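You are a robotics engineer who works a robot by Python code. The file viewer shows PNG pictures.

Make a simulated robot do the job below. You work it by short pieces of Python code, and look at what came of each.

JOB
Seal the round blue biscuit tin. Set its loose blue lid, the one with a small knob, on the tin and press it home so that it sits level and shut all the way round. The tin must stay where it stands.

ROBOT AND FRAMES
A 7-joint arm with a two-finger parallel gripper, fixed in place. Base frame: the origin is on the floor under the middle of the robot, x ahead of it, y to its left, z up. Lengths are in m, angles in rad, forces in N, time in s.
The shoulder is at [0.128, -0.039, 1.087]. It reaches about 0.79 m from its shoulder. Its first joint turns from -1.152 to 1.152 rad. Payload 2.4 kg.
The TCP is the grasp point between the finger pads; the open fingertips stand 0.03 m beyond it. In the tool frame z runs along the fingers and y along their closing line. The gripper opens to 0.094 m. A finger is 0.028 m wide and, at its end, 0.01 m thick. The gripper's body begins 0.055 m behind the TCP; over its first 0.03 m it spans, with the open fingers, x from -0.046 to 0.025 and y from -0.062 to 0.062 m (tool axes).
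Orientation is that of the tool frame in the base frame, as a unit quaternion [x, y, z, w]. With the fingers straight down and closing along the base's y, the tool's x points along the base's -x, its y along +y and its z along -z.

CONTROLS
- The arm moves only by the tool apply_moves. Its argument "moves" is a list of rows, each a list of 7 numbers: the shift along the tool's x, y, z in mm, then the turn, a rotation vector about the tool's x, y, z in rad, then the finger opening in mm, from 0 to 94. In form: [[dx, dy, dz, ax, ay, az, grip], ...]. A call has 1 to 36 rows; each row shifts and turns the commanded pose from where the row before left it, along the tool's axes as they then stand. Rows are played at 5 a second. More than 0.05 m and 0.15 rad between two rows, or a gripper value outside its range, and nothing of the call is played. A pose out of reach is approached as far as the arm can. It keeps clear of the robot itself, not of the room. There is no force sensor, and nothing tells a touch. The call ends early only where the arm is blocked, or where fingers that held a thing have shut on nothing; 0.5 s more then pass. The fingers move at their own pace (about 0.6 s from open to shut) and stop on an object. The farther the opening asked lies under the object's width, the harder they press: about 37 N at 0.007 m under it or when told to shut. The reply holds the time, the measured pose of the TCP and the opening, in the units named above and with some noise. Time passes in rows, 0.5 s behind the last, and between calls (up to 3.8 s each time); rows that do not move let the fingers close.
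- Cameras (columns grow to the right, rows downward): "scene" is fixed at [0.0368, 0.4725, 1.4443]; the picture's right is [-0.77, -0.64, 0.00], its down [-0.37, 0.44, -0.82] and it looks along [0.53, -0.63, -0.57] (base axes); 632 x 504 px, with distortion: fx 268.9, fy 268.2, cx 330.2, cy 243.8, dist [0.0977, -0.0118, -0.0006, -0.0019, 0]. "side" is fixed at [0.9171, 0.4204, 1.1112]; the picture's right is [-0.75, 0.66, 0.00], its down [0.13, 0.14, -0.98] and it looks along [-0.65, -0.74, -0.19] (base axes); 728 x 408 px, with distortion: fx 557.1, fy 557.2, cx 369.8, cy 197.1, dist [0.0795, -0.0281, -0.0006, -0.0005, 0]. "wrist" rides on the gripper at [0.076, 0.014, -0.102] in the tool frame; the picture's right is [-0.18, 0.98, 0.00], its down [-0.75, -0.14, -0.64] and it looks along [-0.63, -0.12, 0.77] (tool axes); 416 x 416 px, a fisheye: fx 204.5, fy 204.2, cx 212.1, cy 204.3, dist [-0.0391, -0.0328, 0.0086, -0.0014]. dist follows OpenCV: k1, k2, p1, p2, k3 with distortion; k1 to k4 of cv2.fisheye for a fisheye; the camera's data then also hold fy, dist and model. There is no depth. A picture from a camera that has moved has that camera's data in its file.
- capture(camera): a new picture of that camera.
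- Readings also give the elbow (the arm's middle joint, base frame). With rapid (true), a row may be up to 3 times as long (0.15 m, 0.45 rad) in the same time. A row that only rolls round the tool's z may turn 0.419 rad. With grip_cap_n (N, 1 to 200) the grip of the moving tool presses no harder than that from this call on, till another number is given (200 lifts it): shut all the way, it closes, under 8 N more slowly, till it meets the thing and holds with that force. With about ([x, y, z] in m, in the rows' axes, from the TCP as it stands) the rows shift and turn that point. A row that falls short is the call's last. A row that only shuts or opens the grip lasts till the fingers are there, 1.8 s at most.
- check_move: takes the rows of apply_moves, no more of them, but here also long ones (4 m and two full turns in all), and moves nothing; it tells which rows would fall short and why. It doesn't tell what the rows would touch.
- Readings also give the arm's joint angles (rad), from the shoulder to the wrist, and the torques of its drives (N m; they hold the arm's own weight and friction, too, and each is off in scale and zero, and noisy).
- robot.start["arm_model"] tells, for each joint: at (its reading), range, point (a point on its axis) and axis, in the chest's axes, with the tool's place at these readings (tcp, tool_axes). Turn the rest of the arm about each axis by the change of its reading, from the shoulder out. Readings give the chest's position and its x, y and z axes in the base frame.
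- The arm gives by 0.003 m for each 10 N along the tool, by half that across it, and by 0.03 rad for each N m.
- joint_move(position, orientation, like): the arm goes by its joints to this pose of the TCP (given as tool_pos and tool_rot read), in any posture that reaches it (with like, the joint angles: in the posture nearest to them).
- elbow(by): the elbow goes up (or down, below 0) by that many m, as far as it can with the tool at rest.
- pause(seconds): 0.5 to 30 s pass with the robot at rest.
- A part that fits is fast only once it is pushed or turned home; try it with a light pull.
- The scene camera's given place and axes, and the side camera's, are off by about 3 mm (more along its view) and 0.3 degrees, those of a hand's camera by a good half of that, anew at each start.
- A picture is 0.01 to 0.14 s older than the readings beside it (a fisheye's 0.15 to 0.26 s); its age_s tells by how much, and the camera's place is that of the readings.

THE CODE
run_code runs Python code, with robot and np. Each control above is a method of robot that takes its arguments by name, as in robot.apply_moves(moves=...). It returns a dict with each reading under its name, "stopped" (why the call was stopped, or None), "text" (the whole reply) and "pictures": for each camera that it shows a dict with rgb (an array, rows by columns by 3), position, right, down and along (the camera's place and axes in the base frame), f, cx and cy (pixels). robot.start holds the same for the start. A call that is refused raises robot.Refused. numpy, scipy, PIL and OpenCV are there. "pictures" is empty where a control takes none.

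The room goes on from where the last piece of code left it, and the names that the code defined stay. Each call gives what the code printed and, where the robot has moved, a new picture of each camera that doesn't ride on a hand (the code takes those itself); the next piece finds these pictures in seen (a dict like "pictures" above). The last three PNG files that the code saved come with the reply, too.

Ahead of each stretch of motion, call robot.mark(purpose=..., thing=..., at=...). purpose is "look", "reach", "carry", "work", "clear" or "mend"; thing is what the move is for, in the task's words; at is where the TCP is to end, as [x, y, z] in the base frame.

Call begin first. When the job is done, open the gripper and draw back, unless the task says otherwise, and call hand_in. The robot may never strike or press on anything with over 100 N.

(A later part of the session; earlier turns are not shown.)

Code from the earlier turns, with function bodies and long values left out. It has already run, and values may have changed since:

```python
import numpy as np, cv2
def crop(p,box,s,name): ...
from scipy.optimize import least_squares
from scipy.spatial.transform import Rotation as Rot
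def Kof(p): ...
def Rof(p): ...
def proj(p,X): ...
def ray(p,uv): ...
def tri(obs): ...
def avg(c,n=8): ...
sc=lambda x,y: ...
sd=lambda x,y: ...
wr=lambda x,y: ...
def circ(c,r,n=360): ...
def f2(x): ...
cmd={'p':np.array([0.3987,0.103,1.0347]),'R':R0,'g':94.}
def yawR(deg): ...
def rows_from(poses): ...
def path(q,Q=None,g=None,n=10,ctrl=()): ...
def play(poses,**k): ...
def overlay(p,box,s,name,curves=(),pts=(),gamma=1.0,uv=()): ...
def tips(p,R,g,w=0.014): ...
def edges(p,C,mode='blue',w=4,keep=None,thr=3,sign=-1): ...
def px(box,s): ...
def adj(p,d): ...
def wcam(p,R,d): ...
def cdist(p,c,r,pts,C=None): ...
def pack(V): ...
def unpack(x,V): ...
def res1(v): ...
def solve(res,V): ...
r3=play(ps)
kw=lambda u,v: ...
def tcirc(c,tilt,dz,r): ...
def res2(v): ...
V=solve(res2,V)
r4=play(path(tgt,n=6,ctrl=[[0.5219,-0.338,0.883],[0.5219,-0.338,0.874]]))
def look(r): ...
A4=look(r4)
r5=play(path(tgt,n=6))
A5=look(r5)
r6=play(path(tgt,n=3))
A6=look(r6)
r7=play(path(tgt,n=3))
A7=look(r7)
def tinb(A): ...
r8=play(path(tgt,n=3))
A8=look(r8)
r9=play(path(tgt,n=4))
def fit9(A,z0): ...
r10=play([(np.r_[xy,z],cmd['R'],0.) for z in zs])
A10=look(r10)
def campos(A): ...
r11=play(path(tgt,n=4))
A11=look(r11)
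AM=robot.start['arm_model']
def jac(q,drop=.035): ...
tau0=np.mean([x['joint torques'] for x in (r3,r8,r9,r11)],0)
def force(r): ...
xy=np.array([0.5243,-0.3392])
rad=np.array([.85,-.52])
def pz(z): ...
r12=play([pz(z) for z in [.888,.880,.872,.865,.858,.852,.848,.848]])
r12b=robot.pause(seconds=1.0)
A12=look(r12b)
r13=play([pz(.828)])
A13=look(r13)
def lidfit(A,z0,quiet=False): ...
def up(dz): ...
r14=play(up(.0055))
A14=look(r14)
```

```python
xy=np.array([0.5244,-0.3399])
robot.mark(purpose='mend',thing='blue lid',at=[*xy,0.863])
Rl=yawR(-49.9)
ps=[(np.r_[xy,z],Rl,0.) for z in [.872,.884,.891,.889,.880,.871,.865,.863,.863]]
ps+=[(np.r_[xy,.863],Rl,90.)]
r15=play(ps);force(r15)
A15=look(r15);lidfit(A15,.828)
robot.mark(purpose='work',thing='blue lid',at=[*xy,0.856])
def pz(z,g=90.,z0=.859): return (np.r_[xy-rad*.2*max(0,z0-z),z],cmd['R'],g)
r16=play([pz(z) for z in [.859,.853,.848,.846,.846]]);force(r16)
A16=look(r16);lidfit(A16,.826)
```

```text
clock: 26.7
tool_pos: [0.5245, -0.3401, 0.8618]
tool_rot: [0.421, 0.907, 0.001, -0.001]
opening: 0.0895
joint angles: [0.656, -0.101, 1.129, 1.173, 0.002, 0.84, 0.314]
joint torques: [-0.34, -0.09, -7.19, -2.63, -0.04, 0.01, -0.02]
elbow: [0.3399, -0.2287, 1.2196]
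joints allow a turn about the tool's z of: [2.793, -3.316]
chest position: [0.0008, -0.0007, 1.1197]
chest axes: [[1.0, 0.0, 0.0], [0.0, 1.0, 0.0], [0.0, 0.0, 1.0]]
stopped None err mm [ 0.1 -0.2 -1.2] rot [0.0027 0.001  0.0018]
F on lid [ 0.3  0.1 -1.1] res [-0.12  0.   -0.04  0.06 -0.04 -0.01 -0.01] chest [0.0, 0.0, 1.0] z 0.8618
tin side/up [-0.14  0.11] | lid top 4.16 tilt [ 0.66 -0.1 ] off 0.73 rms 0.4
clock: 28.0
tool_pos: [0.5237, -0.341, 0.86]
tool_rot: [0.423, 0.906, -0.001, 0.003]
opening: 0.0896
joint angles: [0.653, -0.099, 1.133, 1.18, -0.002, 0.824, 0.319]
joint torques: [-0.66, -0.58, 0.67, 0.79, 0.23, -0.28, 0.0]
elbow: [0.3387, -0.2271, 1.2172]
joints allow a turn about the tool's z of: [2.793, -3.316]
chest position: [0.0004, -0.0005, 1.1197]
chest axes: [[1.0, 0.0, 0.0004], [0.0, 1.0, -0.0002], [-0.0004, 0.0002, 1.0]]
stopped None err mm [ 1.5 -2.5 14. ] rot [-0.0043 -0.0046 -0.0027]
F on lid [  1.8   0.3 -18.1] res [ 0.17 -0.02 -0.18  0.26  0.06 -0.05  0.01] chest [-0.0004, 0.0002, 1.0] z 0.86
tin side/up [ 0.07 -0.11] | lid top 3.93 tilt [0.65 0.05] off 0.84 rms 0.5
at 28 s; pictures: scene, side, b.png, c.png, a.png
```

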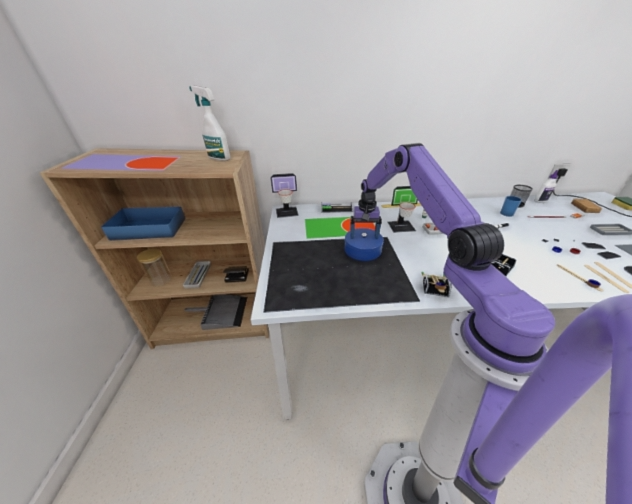

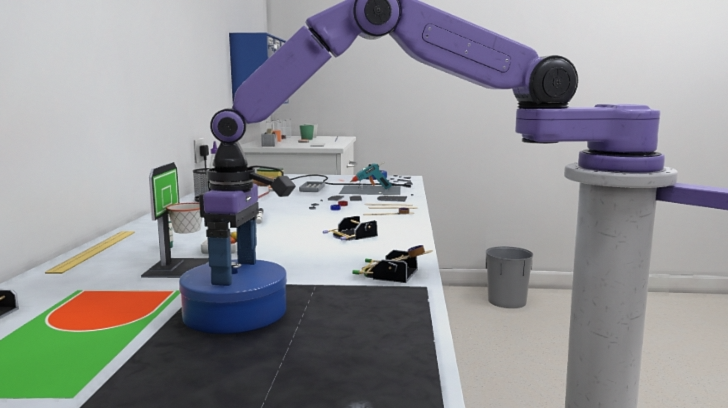

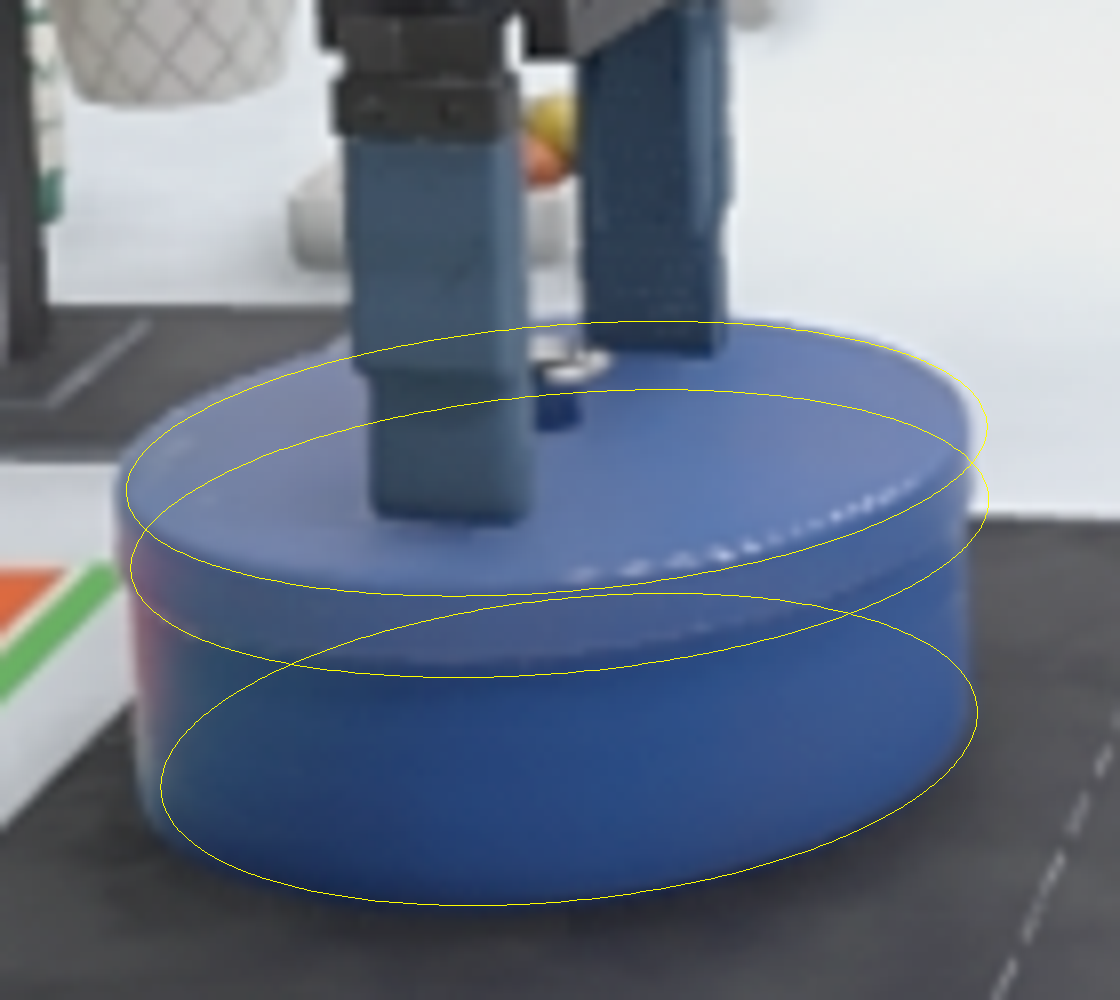

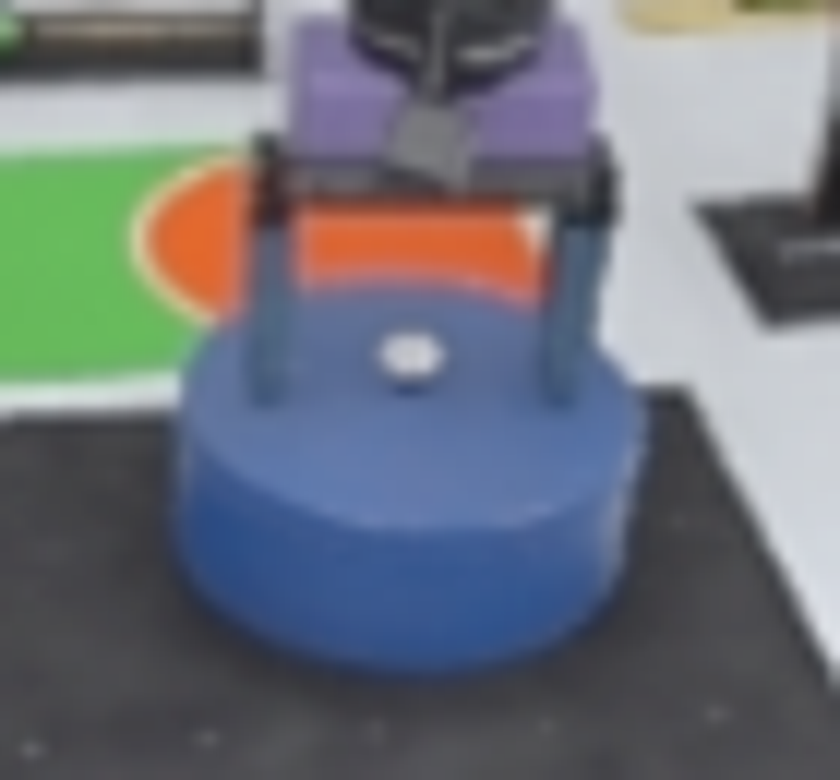

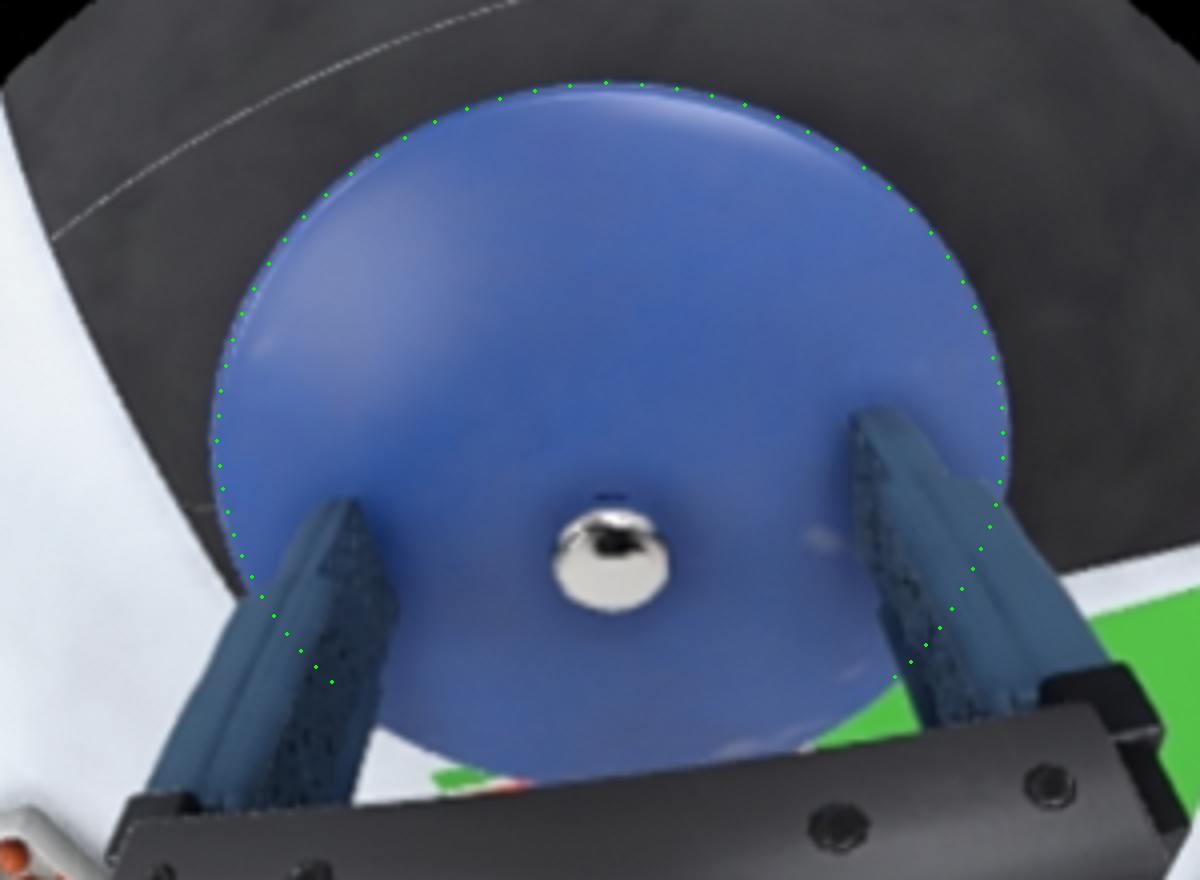

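```python
robot.mark(purpose='work',thing='blue lid',at=[*xy,0.858])
for z in [.844,.842,.840]:
    r17=play([pz(z)]*2);force(r17)
    A17=look(r17);lidfit(A17,.827)
    if r17['stopped']: break
```

```text
clock: 28.5
tool_pos: [0.5238, -0.341, 0.86]
tool_rot: [0.423, 0.906, -0.001, 0.003]
opening: 0.0896
joint angles: [0.653, -0.099, 1.134, 1.178, -0.002, 0.824, 0.319]
joint torques: [-0.8, -0.38, 1.44, 1.14, 0.24, -0.45, -0.01]
elbow: [0.3387, -0.2271, 1.2172]
joints allow a turn about the tool's z of: [2.793, -3.316]
chest position: [0.0004, -0.0004, 1.1197]
chest axes: [[1.0, 0.0, 0.0004], [0.0, 1.0, -0.0003], [-0.0004, 0.0003, 1.0]]
stopped None err mm [ 2.  -2.7 16. ] rot [-0.0043 -0.0046 -0.0027]
F on lid [  2.3  -0.1 -20.2] res [ 0.04  0.18 -0.27  0.39  0.07 -0.07  0.  ] chest [-0.0004, 0.0003, 1.0] z 0.86
tin side/up [ 0.02 -0.09] | lid top 3.9 tilt [0.65 0.04] off 1.0 rms 0.38
clock: 29.0
tool_pos: [0.5239, -0.341, 0.8599]
tool_rot: [0.421, 0.907, -0.003, 0.004]
opening: 0.0896
joint angles: [0.653, -0.099, 1.133, 1.182, -0.003, 0.82, 0.319]
joint torques: [-0.79, -0.64, 2.92, 2.26, 0.3, -0.4, 0.05]
elbow: [0.3387, -0.2271, 1.2172]
joints allow a turn about the tool's z of: [2.793, -3.316]
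chest position: [0.0003, -0.0004, 1.1197]
chest axes: [[1.0, 0.0, 0.0005], [0.0, 1.0, -0.0003], [-0.0005, 0.0003, 1.0]]
stopped None err mm [ 2.4 -2.9 17.9] rot [-0.0088 -0.0047  0.0018]
F on lid [  2.1   0.3 -23.4] res [ 0.2   0.04 -0.46  0.67  0.09 -0.12  0.06] chest [-0.0005, 0.0003, 1.0] z 0.8599
tin side/up [ 0.17 -0.17] | lid top 3.88 tilt [0.62 0.03] off 1.0 rms 0.37
clock: 30.0
tool_pos: [0.524, -0.3407, 0.8605]
tool_rot: [0.421, 0.907, -0.002, 0.003]
opening: 0.0895
joint angles: [0.649, -0.096, 1.131, 1.183, -0.003, 0.822, 0.319]
joint torques: [0.09, 0.05, -6.38, -2.11, 0.03, -0.2, -0.07]
elbow: [0.3396, -0.2248, 1.2201]
joints allow a turn about the tool's z of: [2.793, -3.316]
chest position: [0.0007, -0.0007, 1.1197]
chest axes: [[1.0, 0.0, 0.0001], [0.0, 1.0, 0.0], [-0.0001, 0.0, 1.0]]
stopped in row 2: the arm was blocked; the commanded pose is now the measured one
stopped stopped in row 2: the arm was blocked; the commanded pose is now the measured one err mm [ 2.8 -2.8 20.5] rot [-0.0062 -0.0038  0.0018]
F on lid [ 0.8 -0.5 -3.6] res [ 0.17  0.02 -0.22  0.32  0.07 -0.06 -0.06] chest [-0.0001, 0.0, 1.0] z 0.8605
tin side/up [ 0.33 -0.02] | lid top 4.04 tilt [ 0.62 -0.02] off 0.83 rms 0.43
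at 30 s; pictures: scene, side, b.png, c.png, a.png
```

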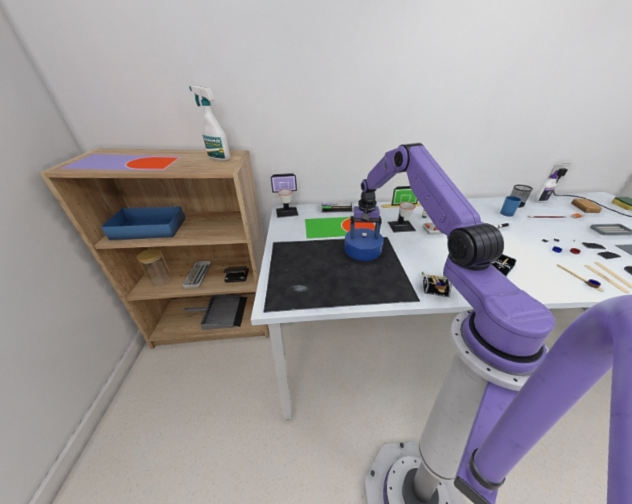

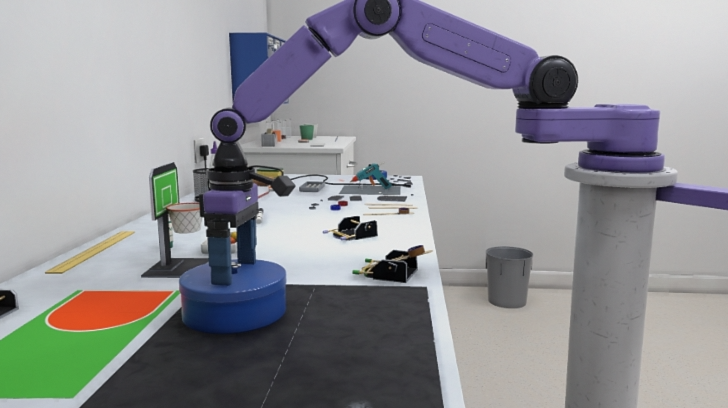

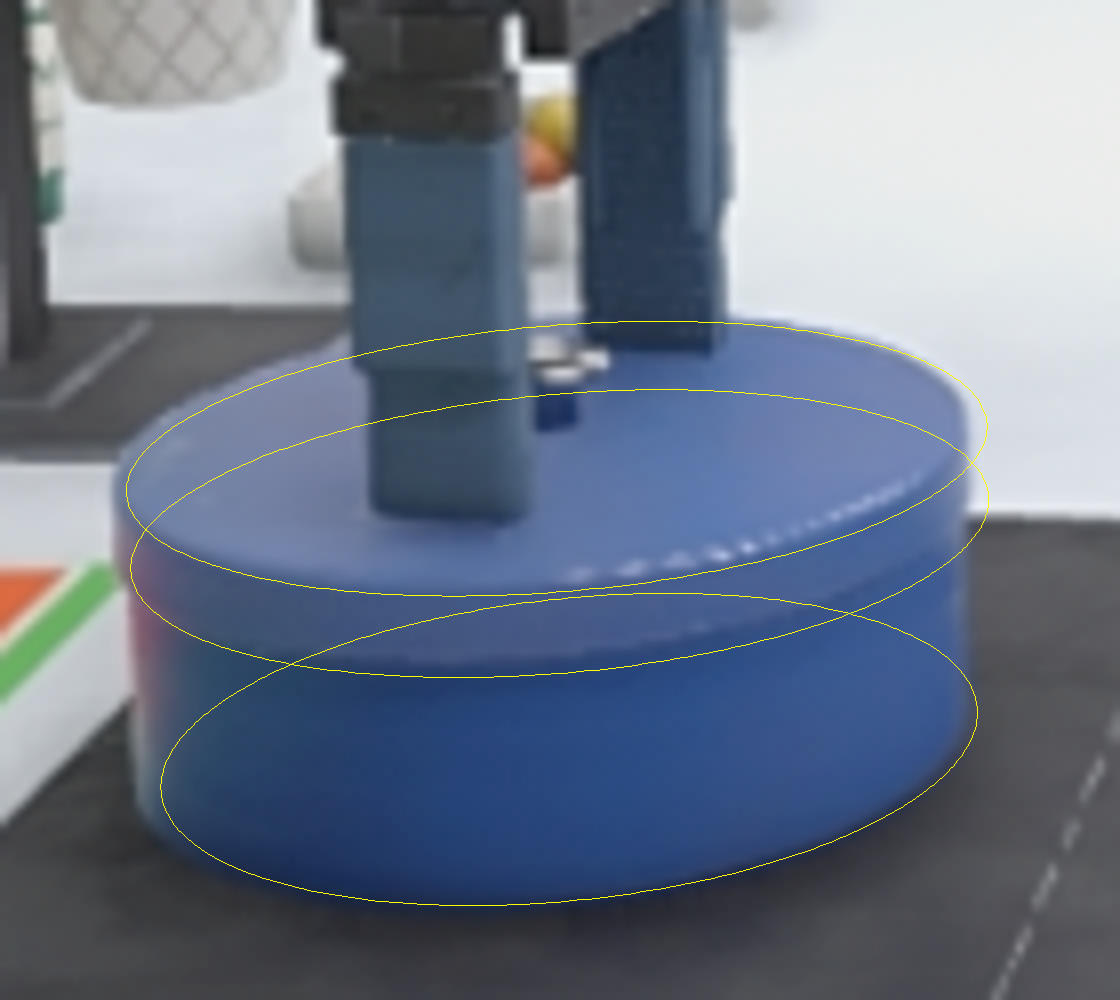

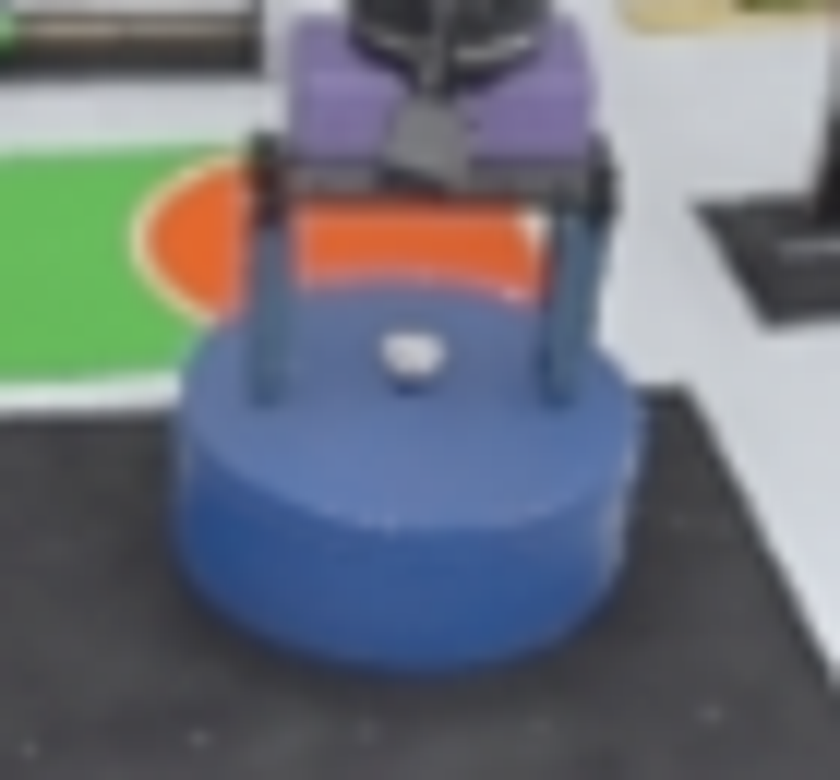

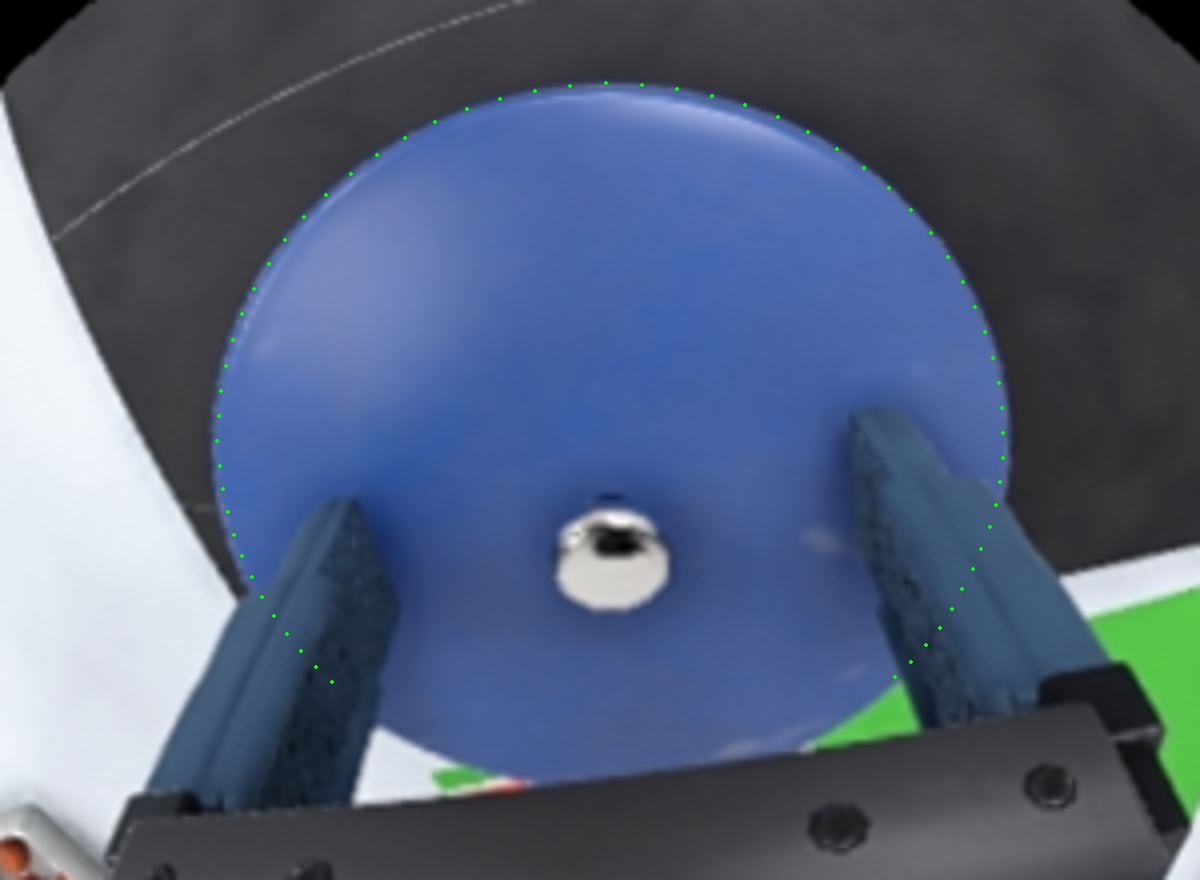

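```python
print(campos(A17))
cmd['p']=np.array([0.5244,-0.3405,0.8585]);cmd['R']=Rot.from_quat(r17['tool_rot'])
xy=np.array([0.5245,-0.3402])
robot.mark(purpose='reach',thing='knob of the blue lid',at=[*xy,0.864])
r18=play([(np.r_[xy,.863],Rl,90.),(np.r_[xy,.864],Rl,60.),(np.r_[xy,.864],Rl,0.)]);force(r18)
A18=look(r18);lidfit(A18,.828)
robot.mark(purpose='work',thing='blue lid',at=[*xy,0.869])
r19=play(up(.005));force(r19)
A19=look(r19);lidfit(A19,.831)
```

```text
[ 0.5247563  -0.33966785  0.86003262]
clock: 31.8
tool_pos: [0.5244, -0.3403, 0.8637]
tool_rot: [0.421, 0.907, -0.001, 0.003]
opening: 0.0194
joint angles: [0.649, -0.094, 1.124, 1.18, -0.002, 0.834, 0.318]
joint torques: [-0.15, -0.03, -7.18, -2.6, -0.02, 0.05, 0.01]
elbow: [0.3396, -0.2224, 1.2254]
joints allow a turn about the tool's z of: [2.793, -3.316]
chest position: [0.0008, -0.0007, 1.1197]
chest axes: [[1.0, 0.0, 0.0], [0.0, 1.0, 0.0], [0.0, 0.0, 1.0]]
stopped None err mm [-0.1 -0.1 -0.3] rot [-0.0043 -0.0046  0.0018]
F on lid [ 0.1  0.  -1. ] res [-0.01  0.   -0.03  0.04 -0.   -0.01  0.02] chest [0.0, 0.0, 1.0] z 0.8637
tin side/up [0.35 0.01] | lid top 4.11 tilt [0.56 0.02] off 1.0 rms 0.34
clock: 32.5
tool_pos: [0.5257, -0.3411, 0.8678]
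tool_rot: [0.421, 0.907, -0.001, 0.003]
opening: 0.0194
joint angles: [0.649, -0.094, 1.112, 1.183, -0.002, 0.841, 0.318]
joint torques: [-0.12, 0.05, -7.52, -2.68, -0.06, 0.08, -0.01]
elbow: [0.3385, -0.2244, 1.2236]
joints allow a turn about the tool's z of: [2.793, -3.316]
chest position: [0.0008, -0.0007, 1.1197]
chest axes: [[1.0, 0.0, 0.0], [0.0, 1.0, 0.0], [0.0, 0.0, 1.0]]
stopped None err mm [ 1.2 -0.9 -1.2] rot [-0.0043 -0.0046  0.0018]
F on lid [-0.1 -0.  -0.3] res [-0.06  0.02 -0.05  0.07 -0.02 -0.01 -0.  ] chest [0.0, 0.0, 1.0] z 0.8678
tin side/up [0.36 0.03] | lid top 9.33 tilt [ 0.46 -0.06] off 0.98 rms 0.31
at 33 s; pictures: scene, side, b.png, c.png, a.png
```

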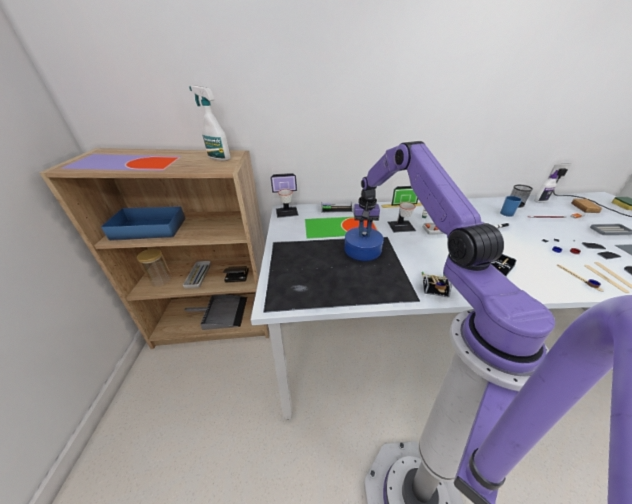

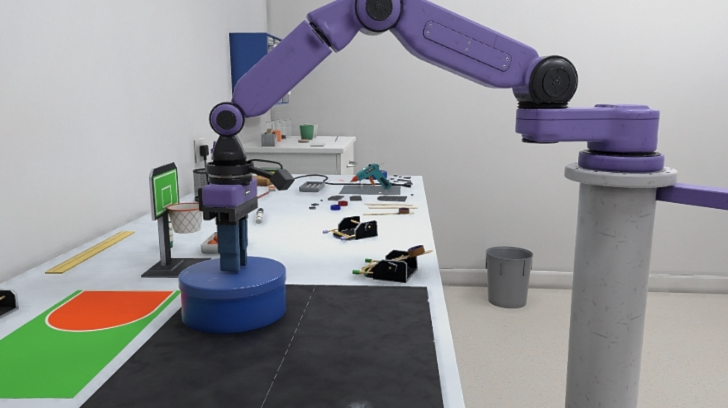

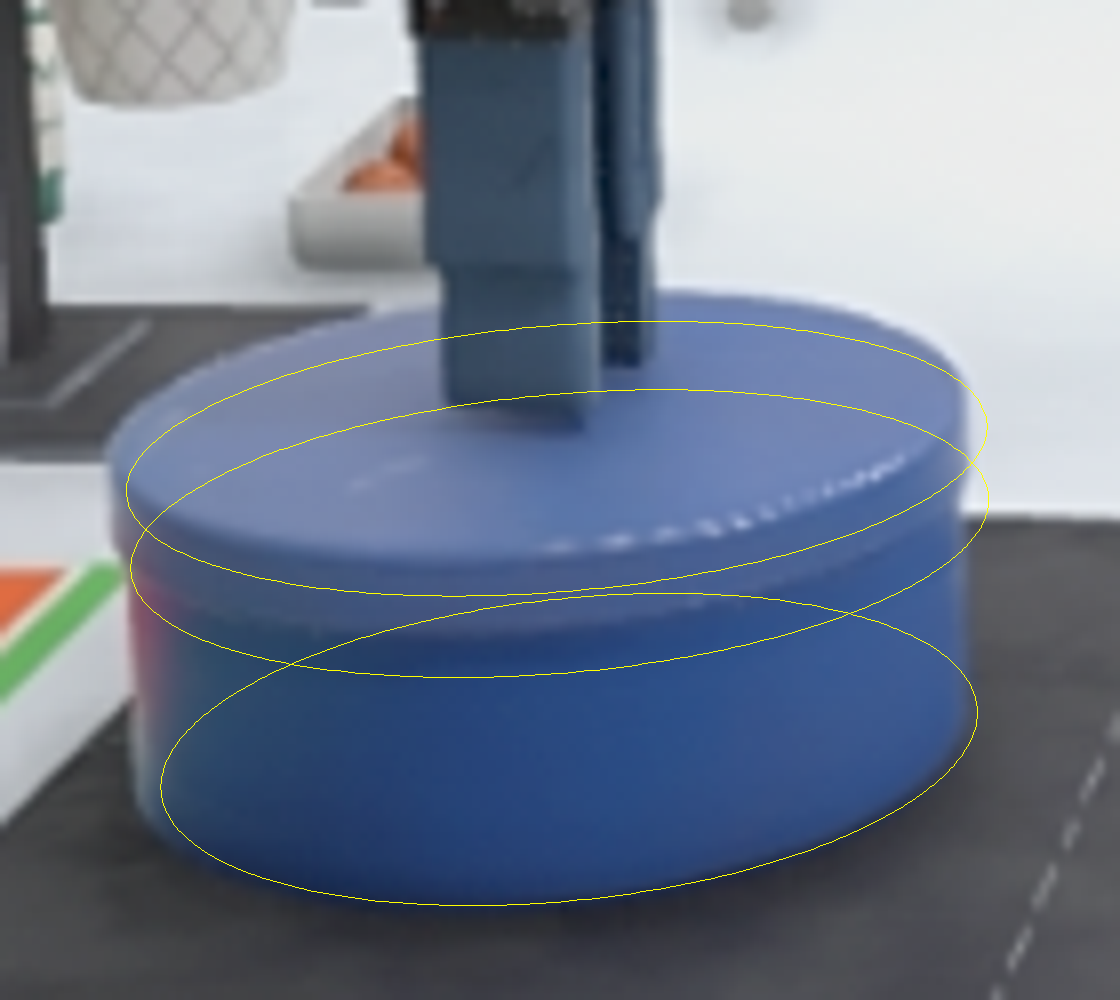

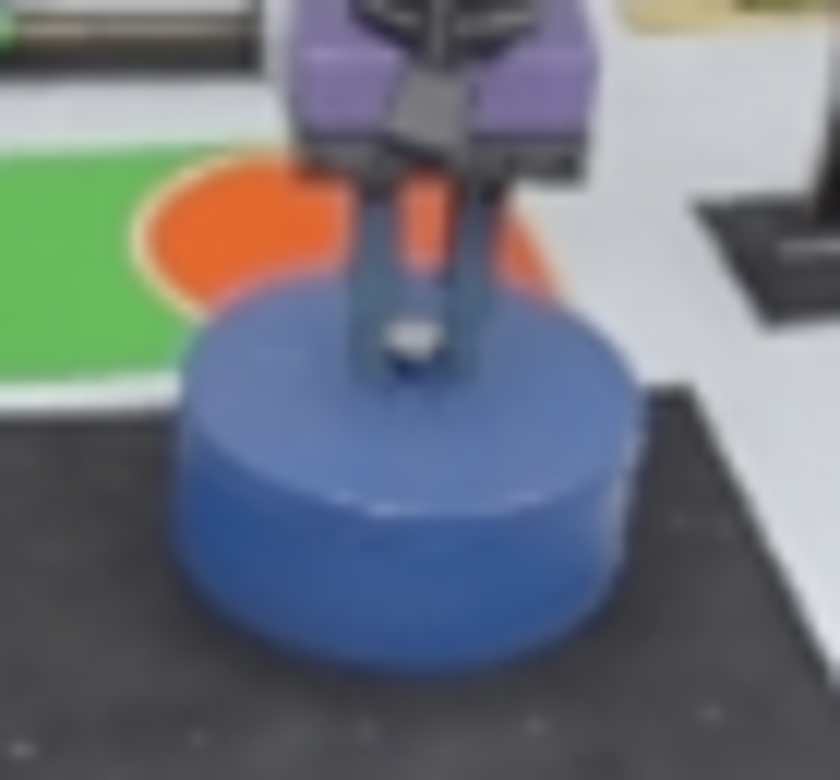

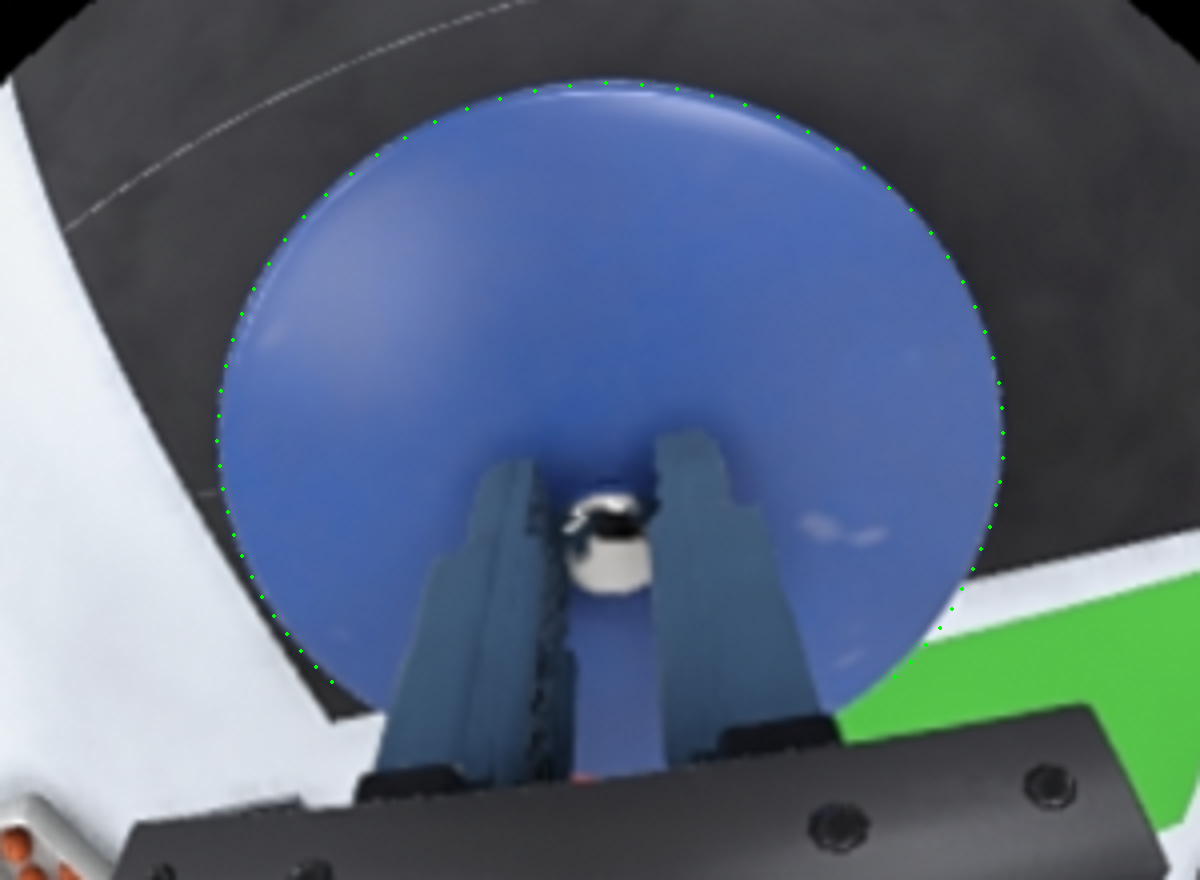

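```python
robot.mark(purpose='work',thing='blue lid',at=[*xy,0.860])
r20=play([pz(z,0.,.864) for z in [.865,.859,.853,.850,.850]]);force(r20)
A20=look(r20);lidfit(A20,.827)
```

```text
clock: 33.7
tool_pos: [0.5258, -0.34, 0.8631]
tool_rot: [0.422, 0.907, -0.002, 0.004]
opening: 0.0194
joint angles: [0.648, -0.093, 1.127, 1.18, -0.003, 0.827, 0.319]
joint torques: [-0.7, -0.32, 0.83, 0.92, 0.26, -0.31, 0.01]
elbow: [0.3449, -0.2267, 1.2193]
joints allow a turn about the tool's z of: [2.793, -3.316]
chest position: [0.0004, -0.0005, 1.1197]
chest axes: [[1.0, 0.0, 0.0004], [0.0, 1.0, -0.0002], [-0.0004, 0.0002, 1.0]]
stopped None err mm [ 3.7 -1.3 13.1] rot [-0.007  -0.0056 -0.    ]
F on lid [  1.9   0.1 -18.5] res [ 0.1   0.21 -0.22  0.31  0.1  -0.06  0.02] chest [-0.0004, 0.0002, 1.0] z 0.8631
tin side/up [ 0.38 -0.2 ] | lid top 2.5 tilt [0.54 0.13] off 1.34 rms 0.35
at 34 s; pictures: scene, side, b.png, c.png, a.png
```

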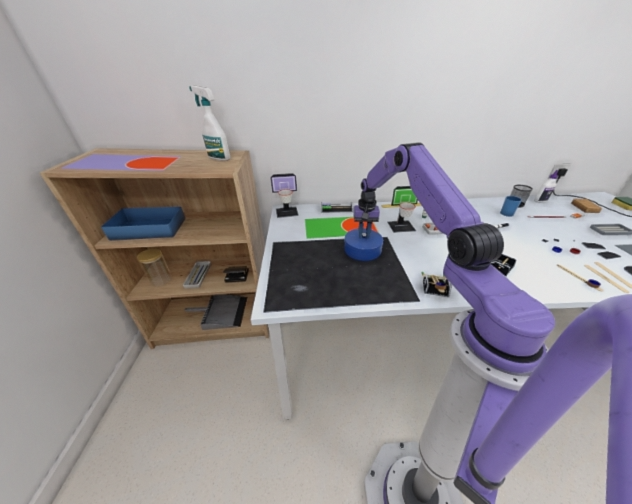

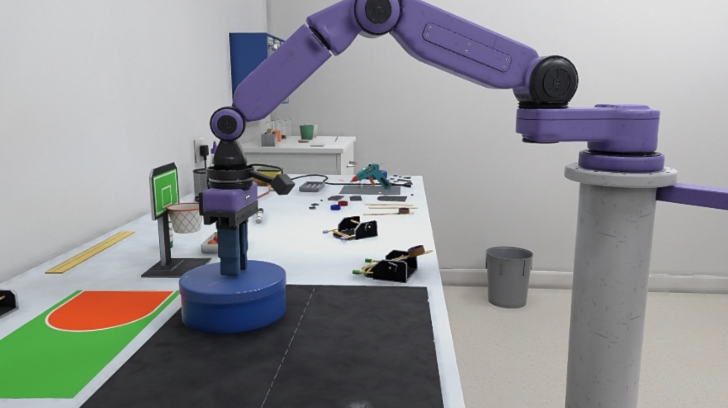

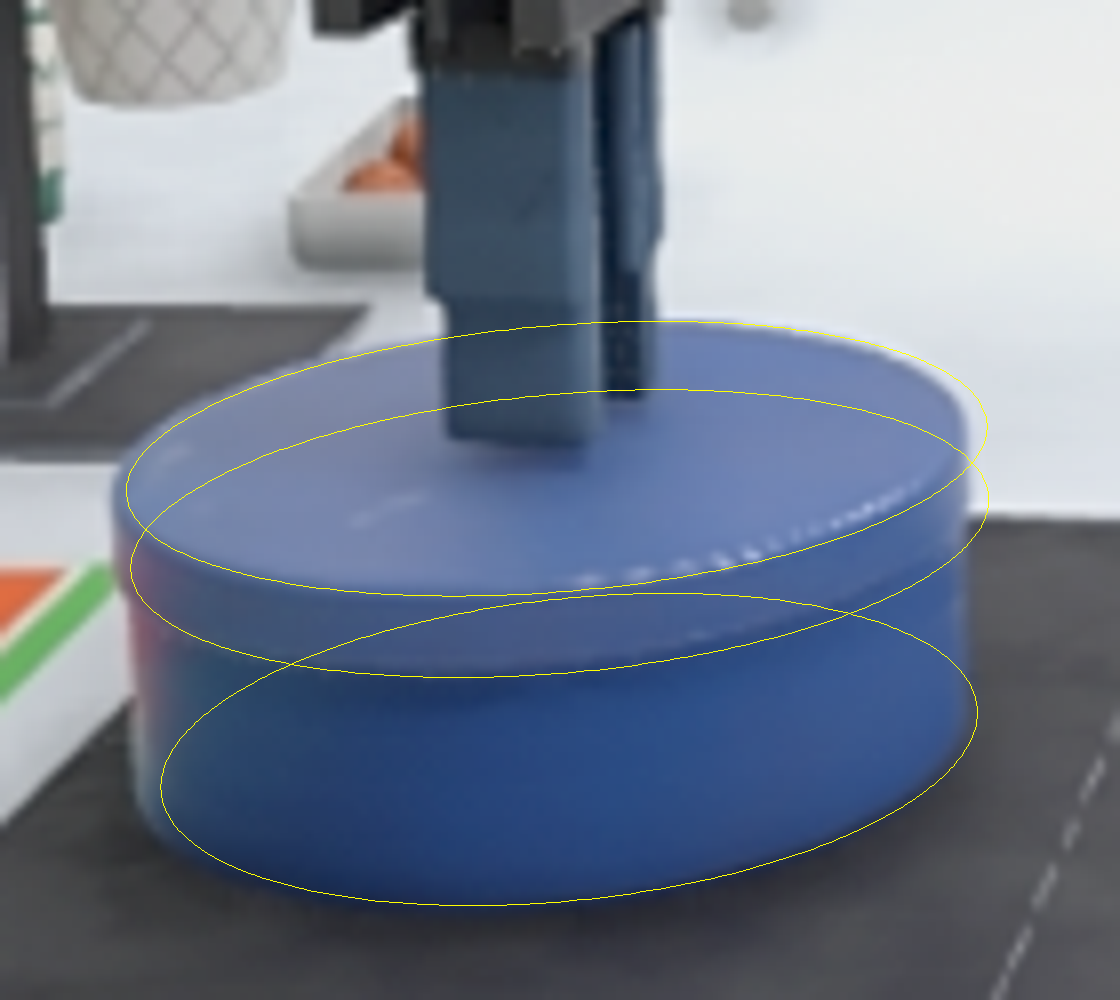

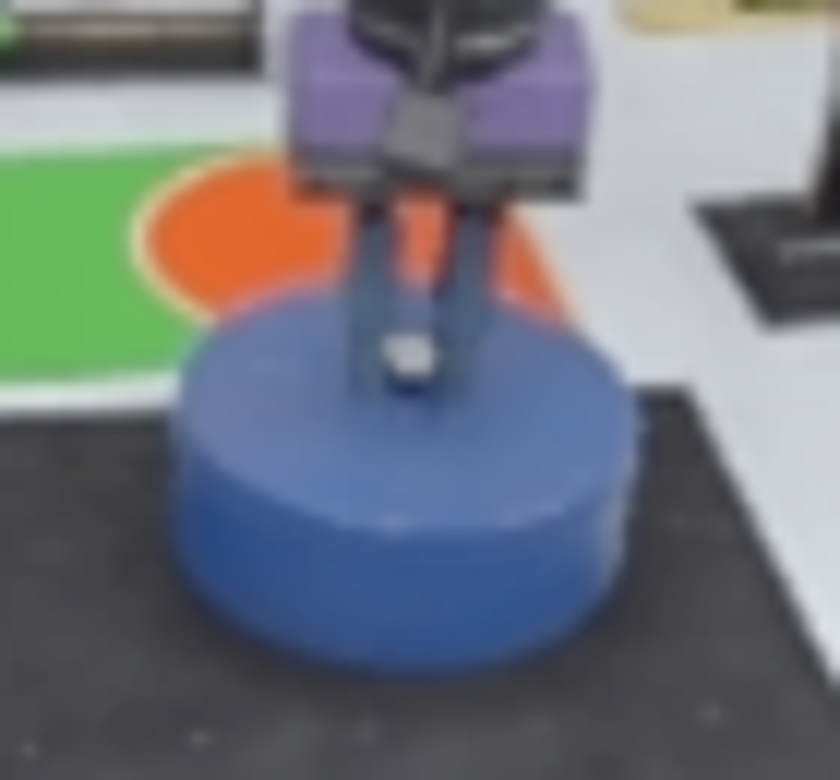

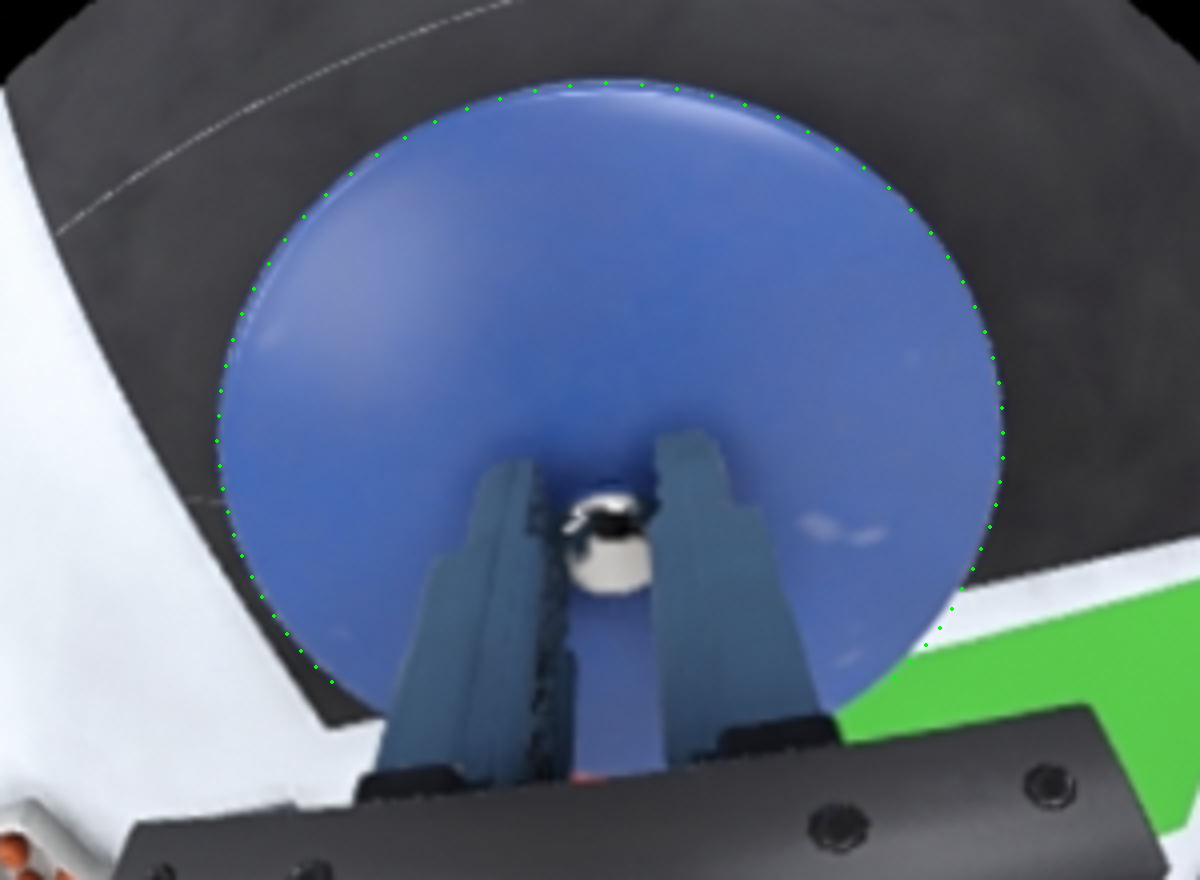

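```python
robot.mark(purpose='work',thing='blue lid',at=[*xy,0.859])
r21=play([pz(.850,32.,.864),pz(.847,32.,.862),pz(.847,32.,.862)]);force(r21)
A21=look(r21);lidfit(A21,.827)
```

```text
clock: 34.9
tool_pos: [0.5247, -0.3393, 0.8587]
tool_rot: [0.421, 0.907, -0.001, 0.002]
opening: 0.0322
joint angles: [0.648, -0.093, 1.134, 1.178, -0.002, 0.826, 0.316]
joint torques: [-0.53, -0.37, -0.22, 0.32, 0.17, -0.47, 0.0]
elbow: [0.3409, -0.2256, 1.2154]
joints allow a turn about the tool's z of: [2.793, -3.316]
chest position: [0.0004, -0.0005, 1.1197]
chest axes: [[1.0, 0.0, 0.0004], [0.0, 1.0, -0.0002], [-0.0004, 0.0002, 1.0]]
stopped None err mm [ 2.8 -0.7 11.7] rot [-0.0035 -0.0028  0.0018]
F on lid [  2.2  -0.4 -16.8] res [ 0.11  0.04 -0.24  0.35  0.05 -0.06  0.01] chest [-0.0004, 0.0002, 1.0] z 0.8587
tin side/up [ 0.73 -0.29] | lid top 2.49 tilt [0.5  0.05] off 1.02 rms 0.33
at 35 s; pictures: scene, side, b.png, c.png, a.png
```

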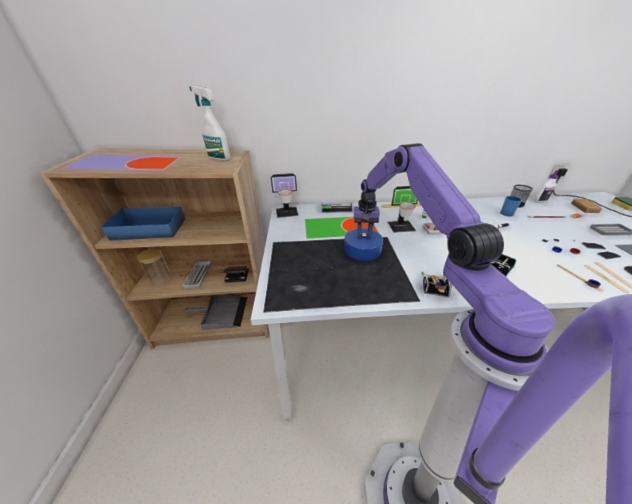

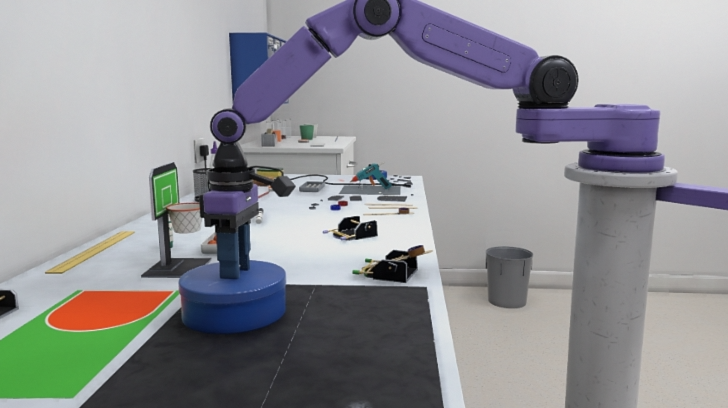

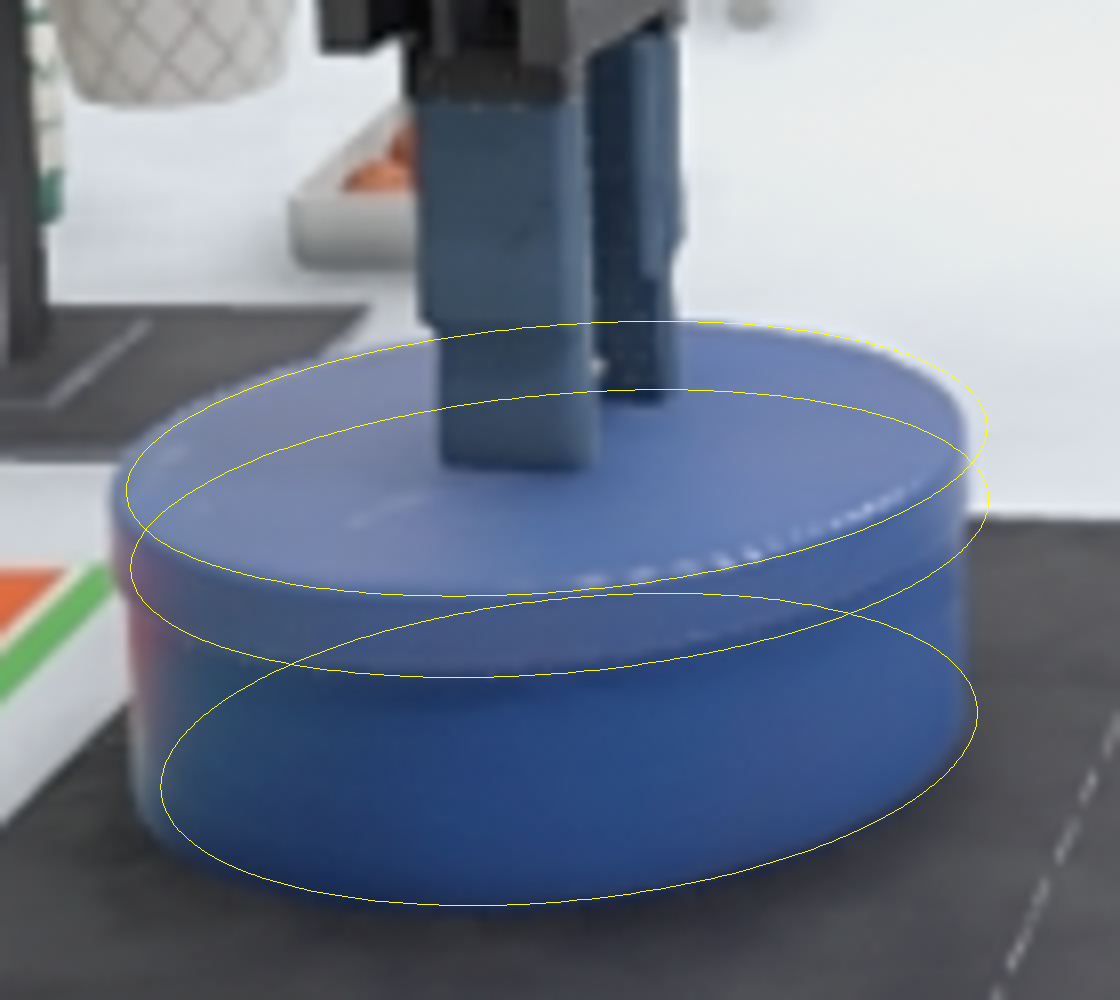

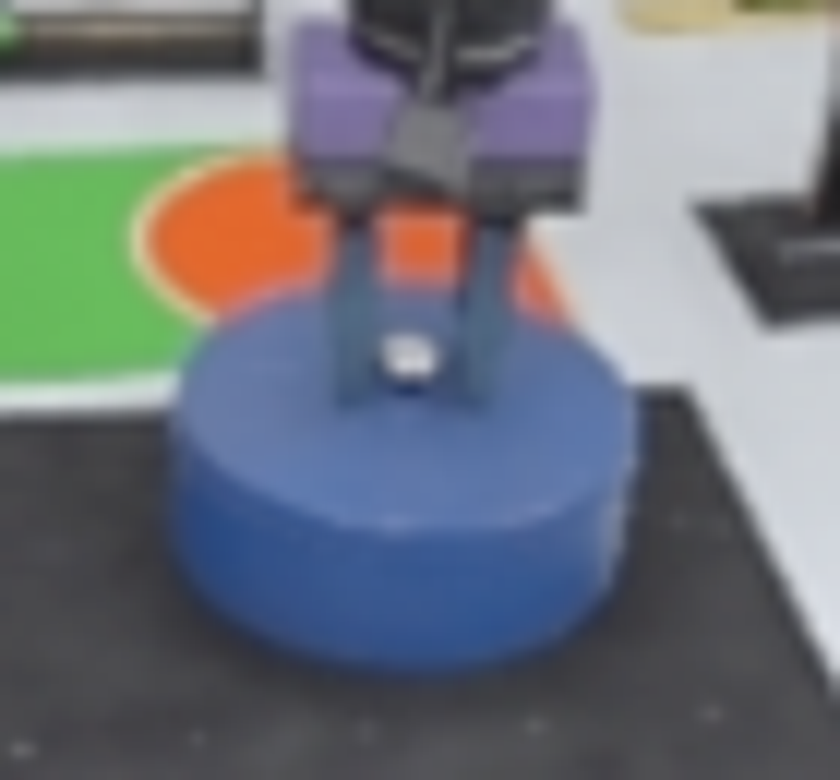

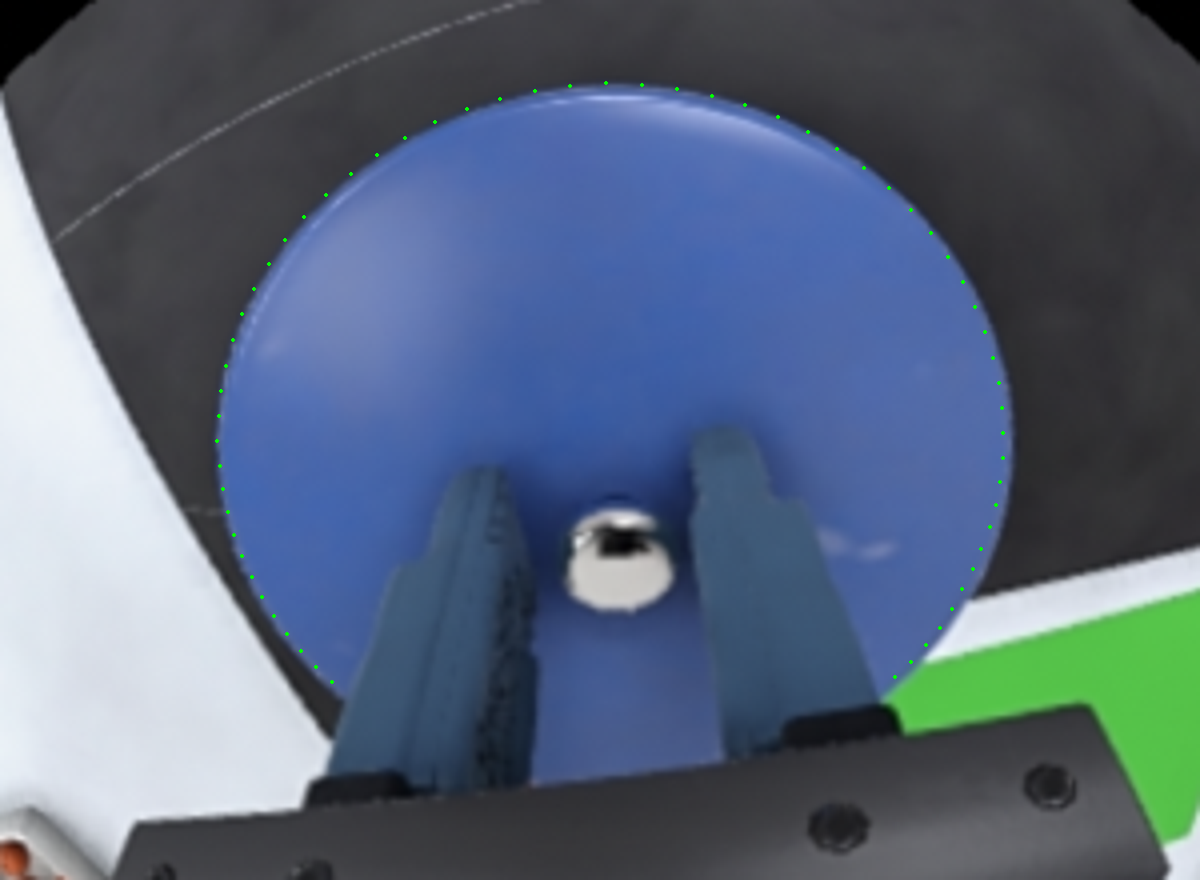

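```python
robot.mark(purpose='clear',thing='blue lid',at=[*xy,0.864])
r22=play([pz(z,32.,.862) for z in [.853,.860,.864,.864]]);force(r22)
A22=look(r22);lidfit(A22,.827)
```

```text
clock: 35.9
tool_pos: [0.527, -0.3388, 0.862]
tool_rot: [0.422, 0.907, 0.001, 0.0]
opening: 0.0317
joint angles: [0.642, -0.089, 1.129, 1.168, 0.0, 0.845, 0.319]
joint torques: [-0.05, 0.0, -7.7, -2.53, 0.01, 0.05, 0.0]
elbow: [0.3425, -0.2258, 1.2201]
joints allow a turn about the tool's z of: [2.793, -3.316]
chest position: [0.0008, -0.0007, 1.1197]
chest axes: [[1.0, 0.0, 0.0], [0.0, 1.0, 0.0], [0.0, 0.0, 1.0]]
stopped None err mm [ 2.5  1.4 -2. ] rot [ 0.0018 -0.0008 -0.    ]
F on lid [-0.1  0.1 -0.2] res [ 0.07  0.02 -0.17  0.24  0.03 -0.04  0.01] chest [0.0, 0.0, 1.0] z 0.862
tin side/up [ 0.77 -0.14] | lid top 2.63 tilt [0.5  0.08] off 1.12 rms 0.35
at 36 s; pictures: scene, side, b.png, c.png, a.png
```

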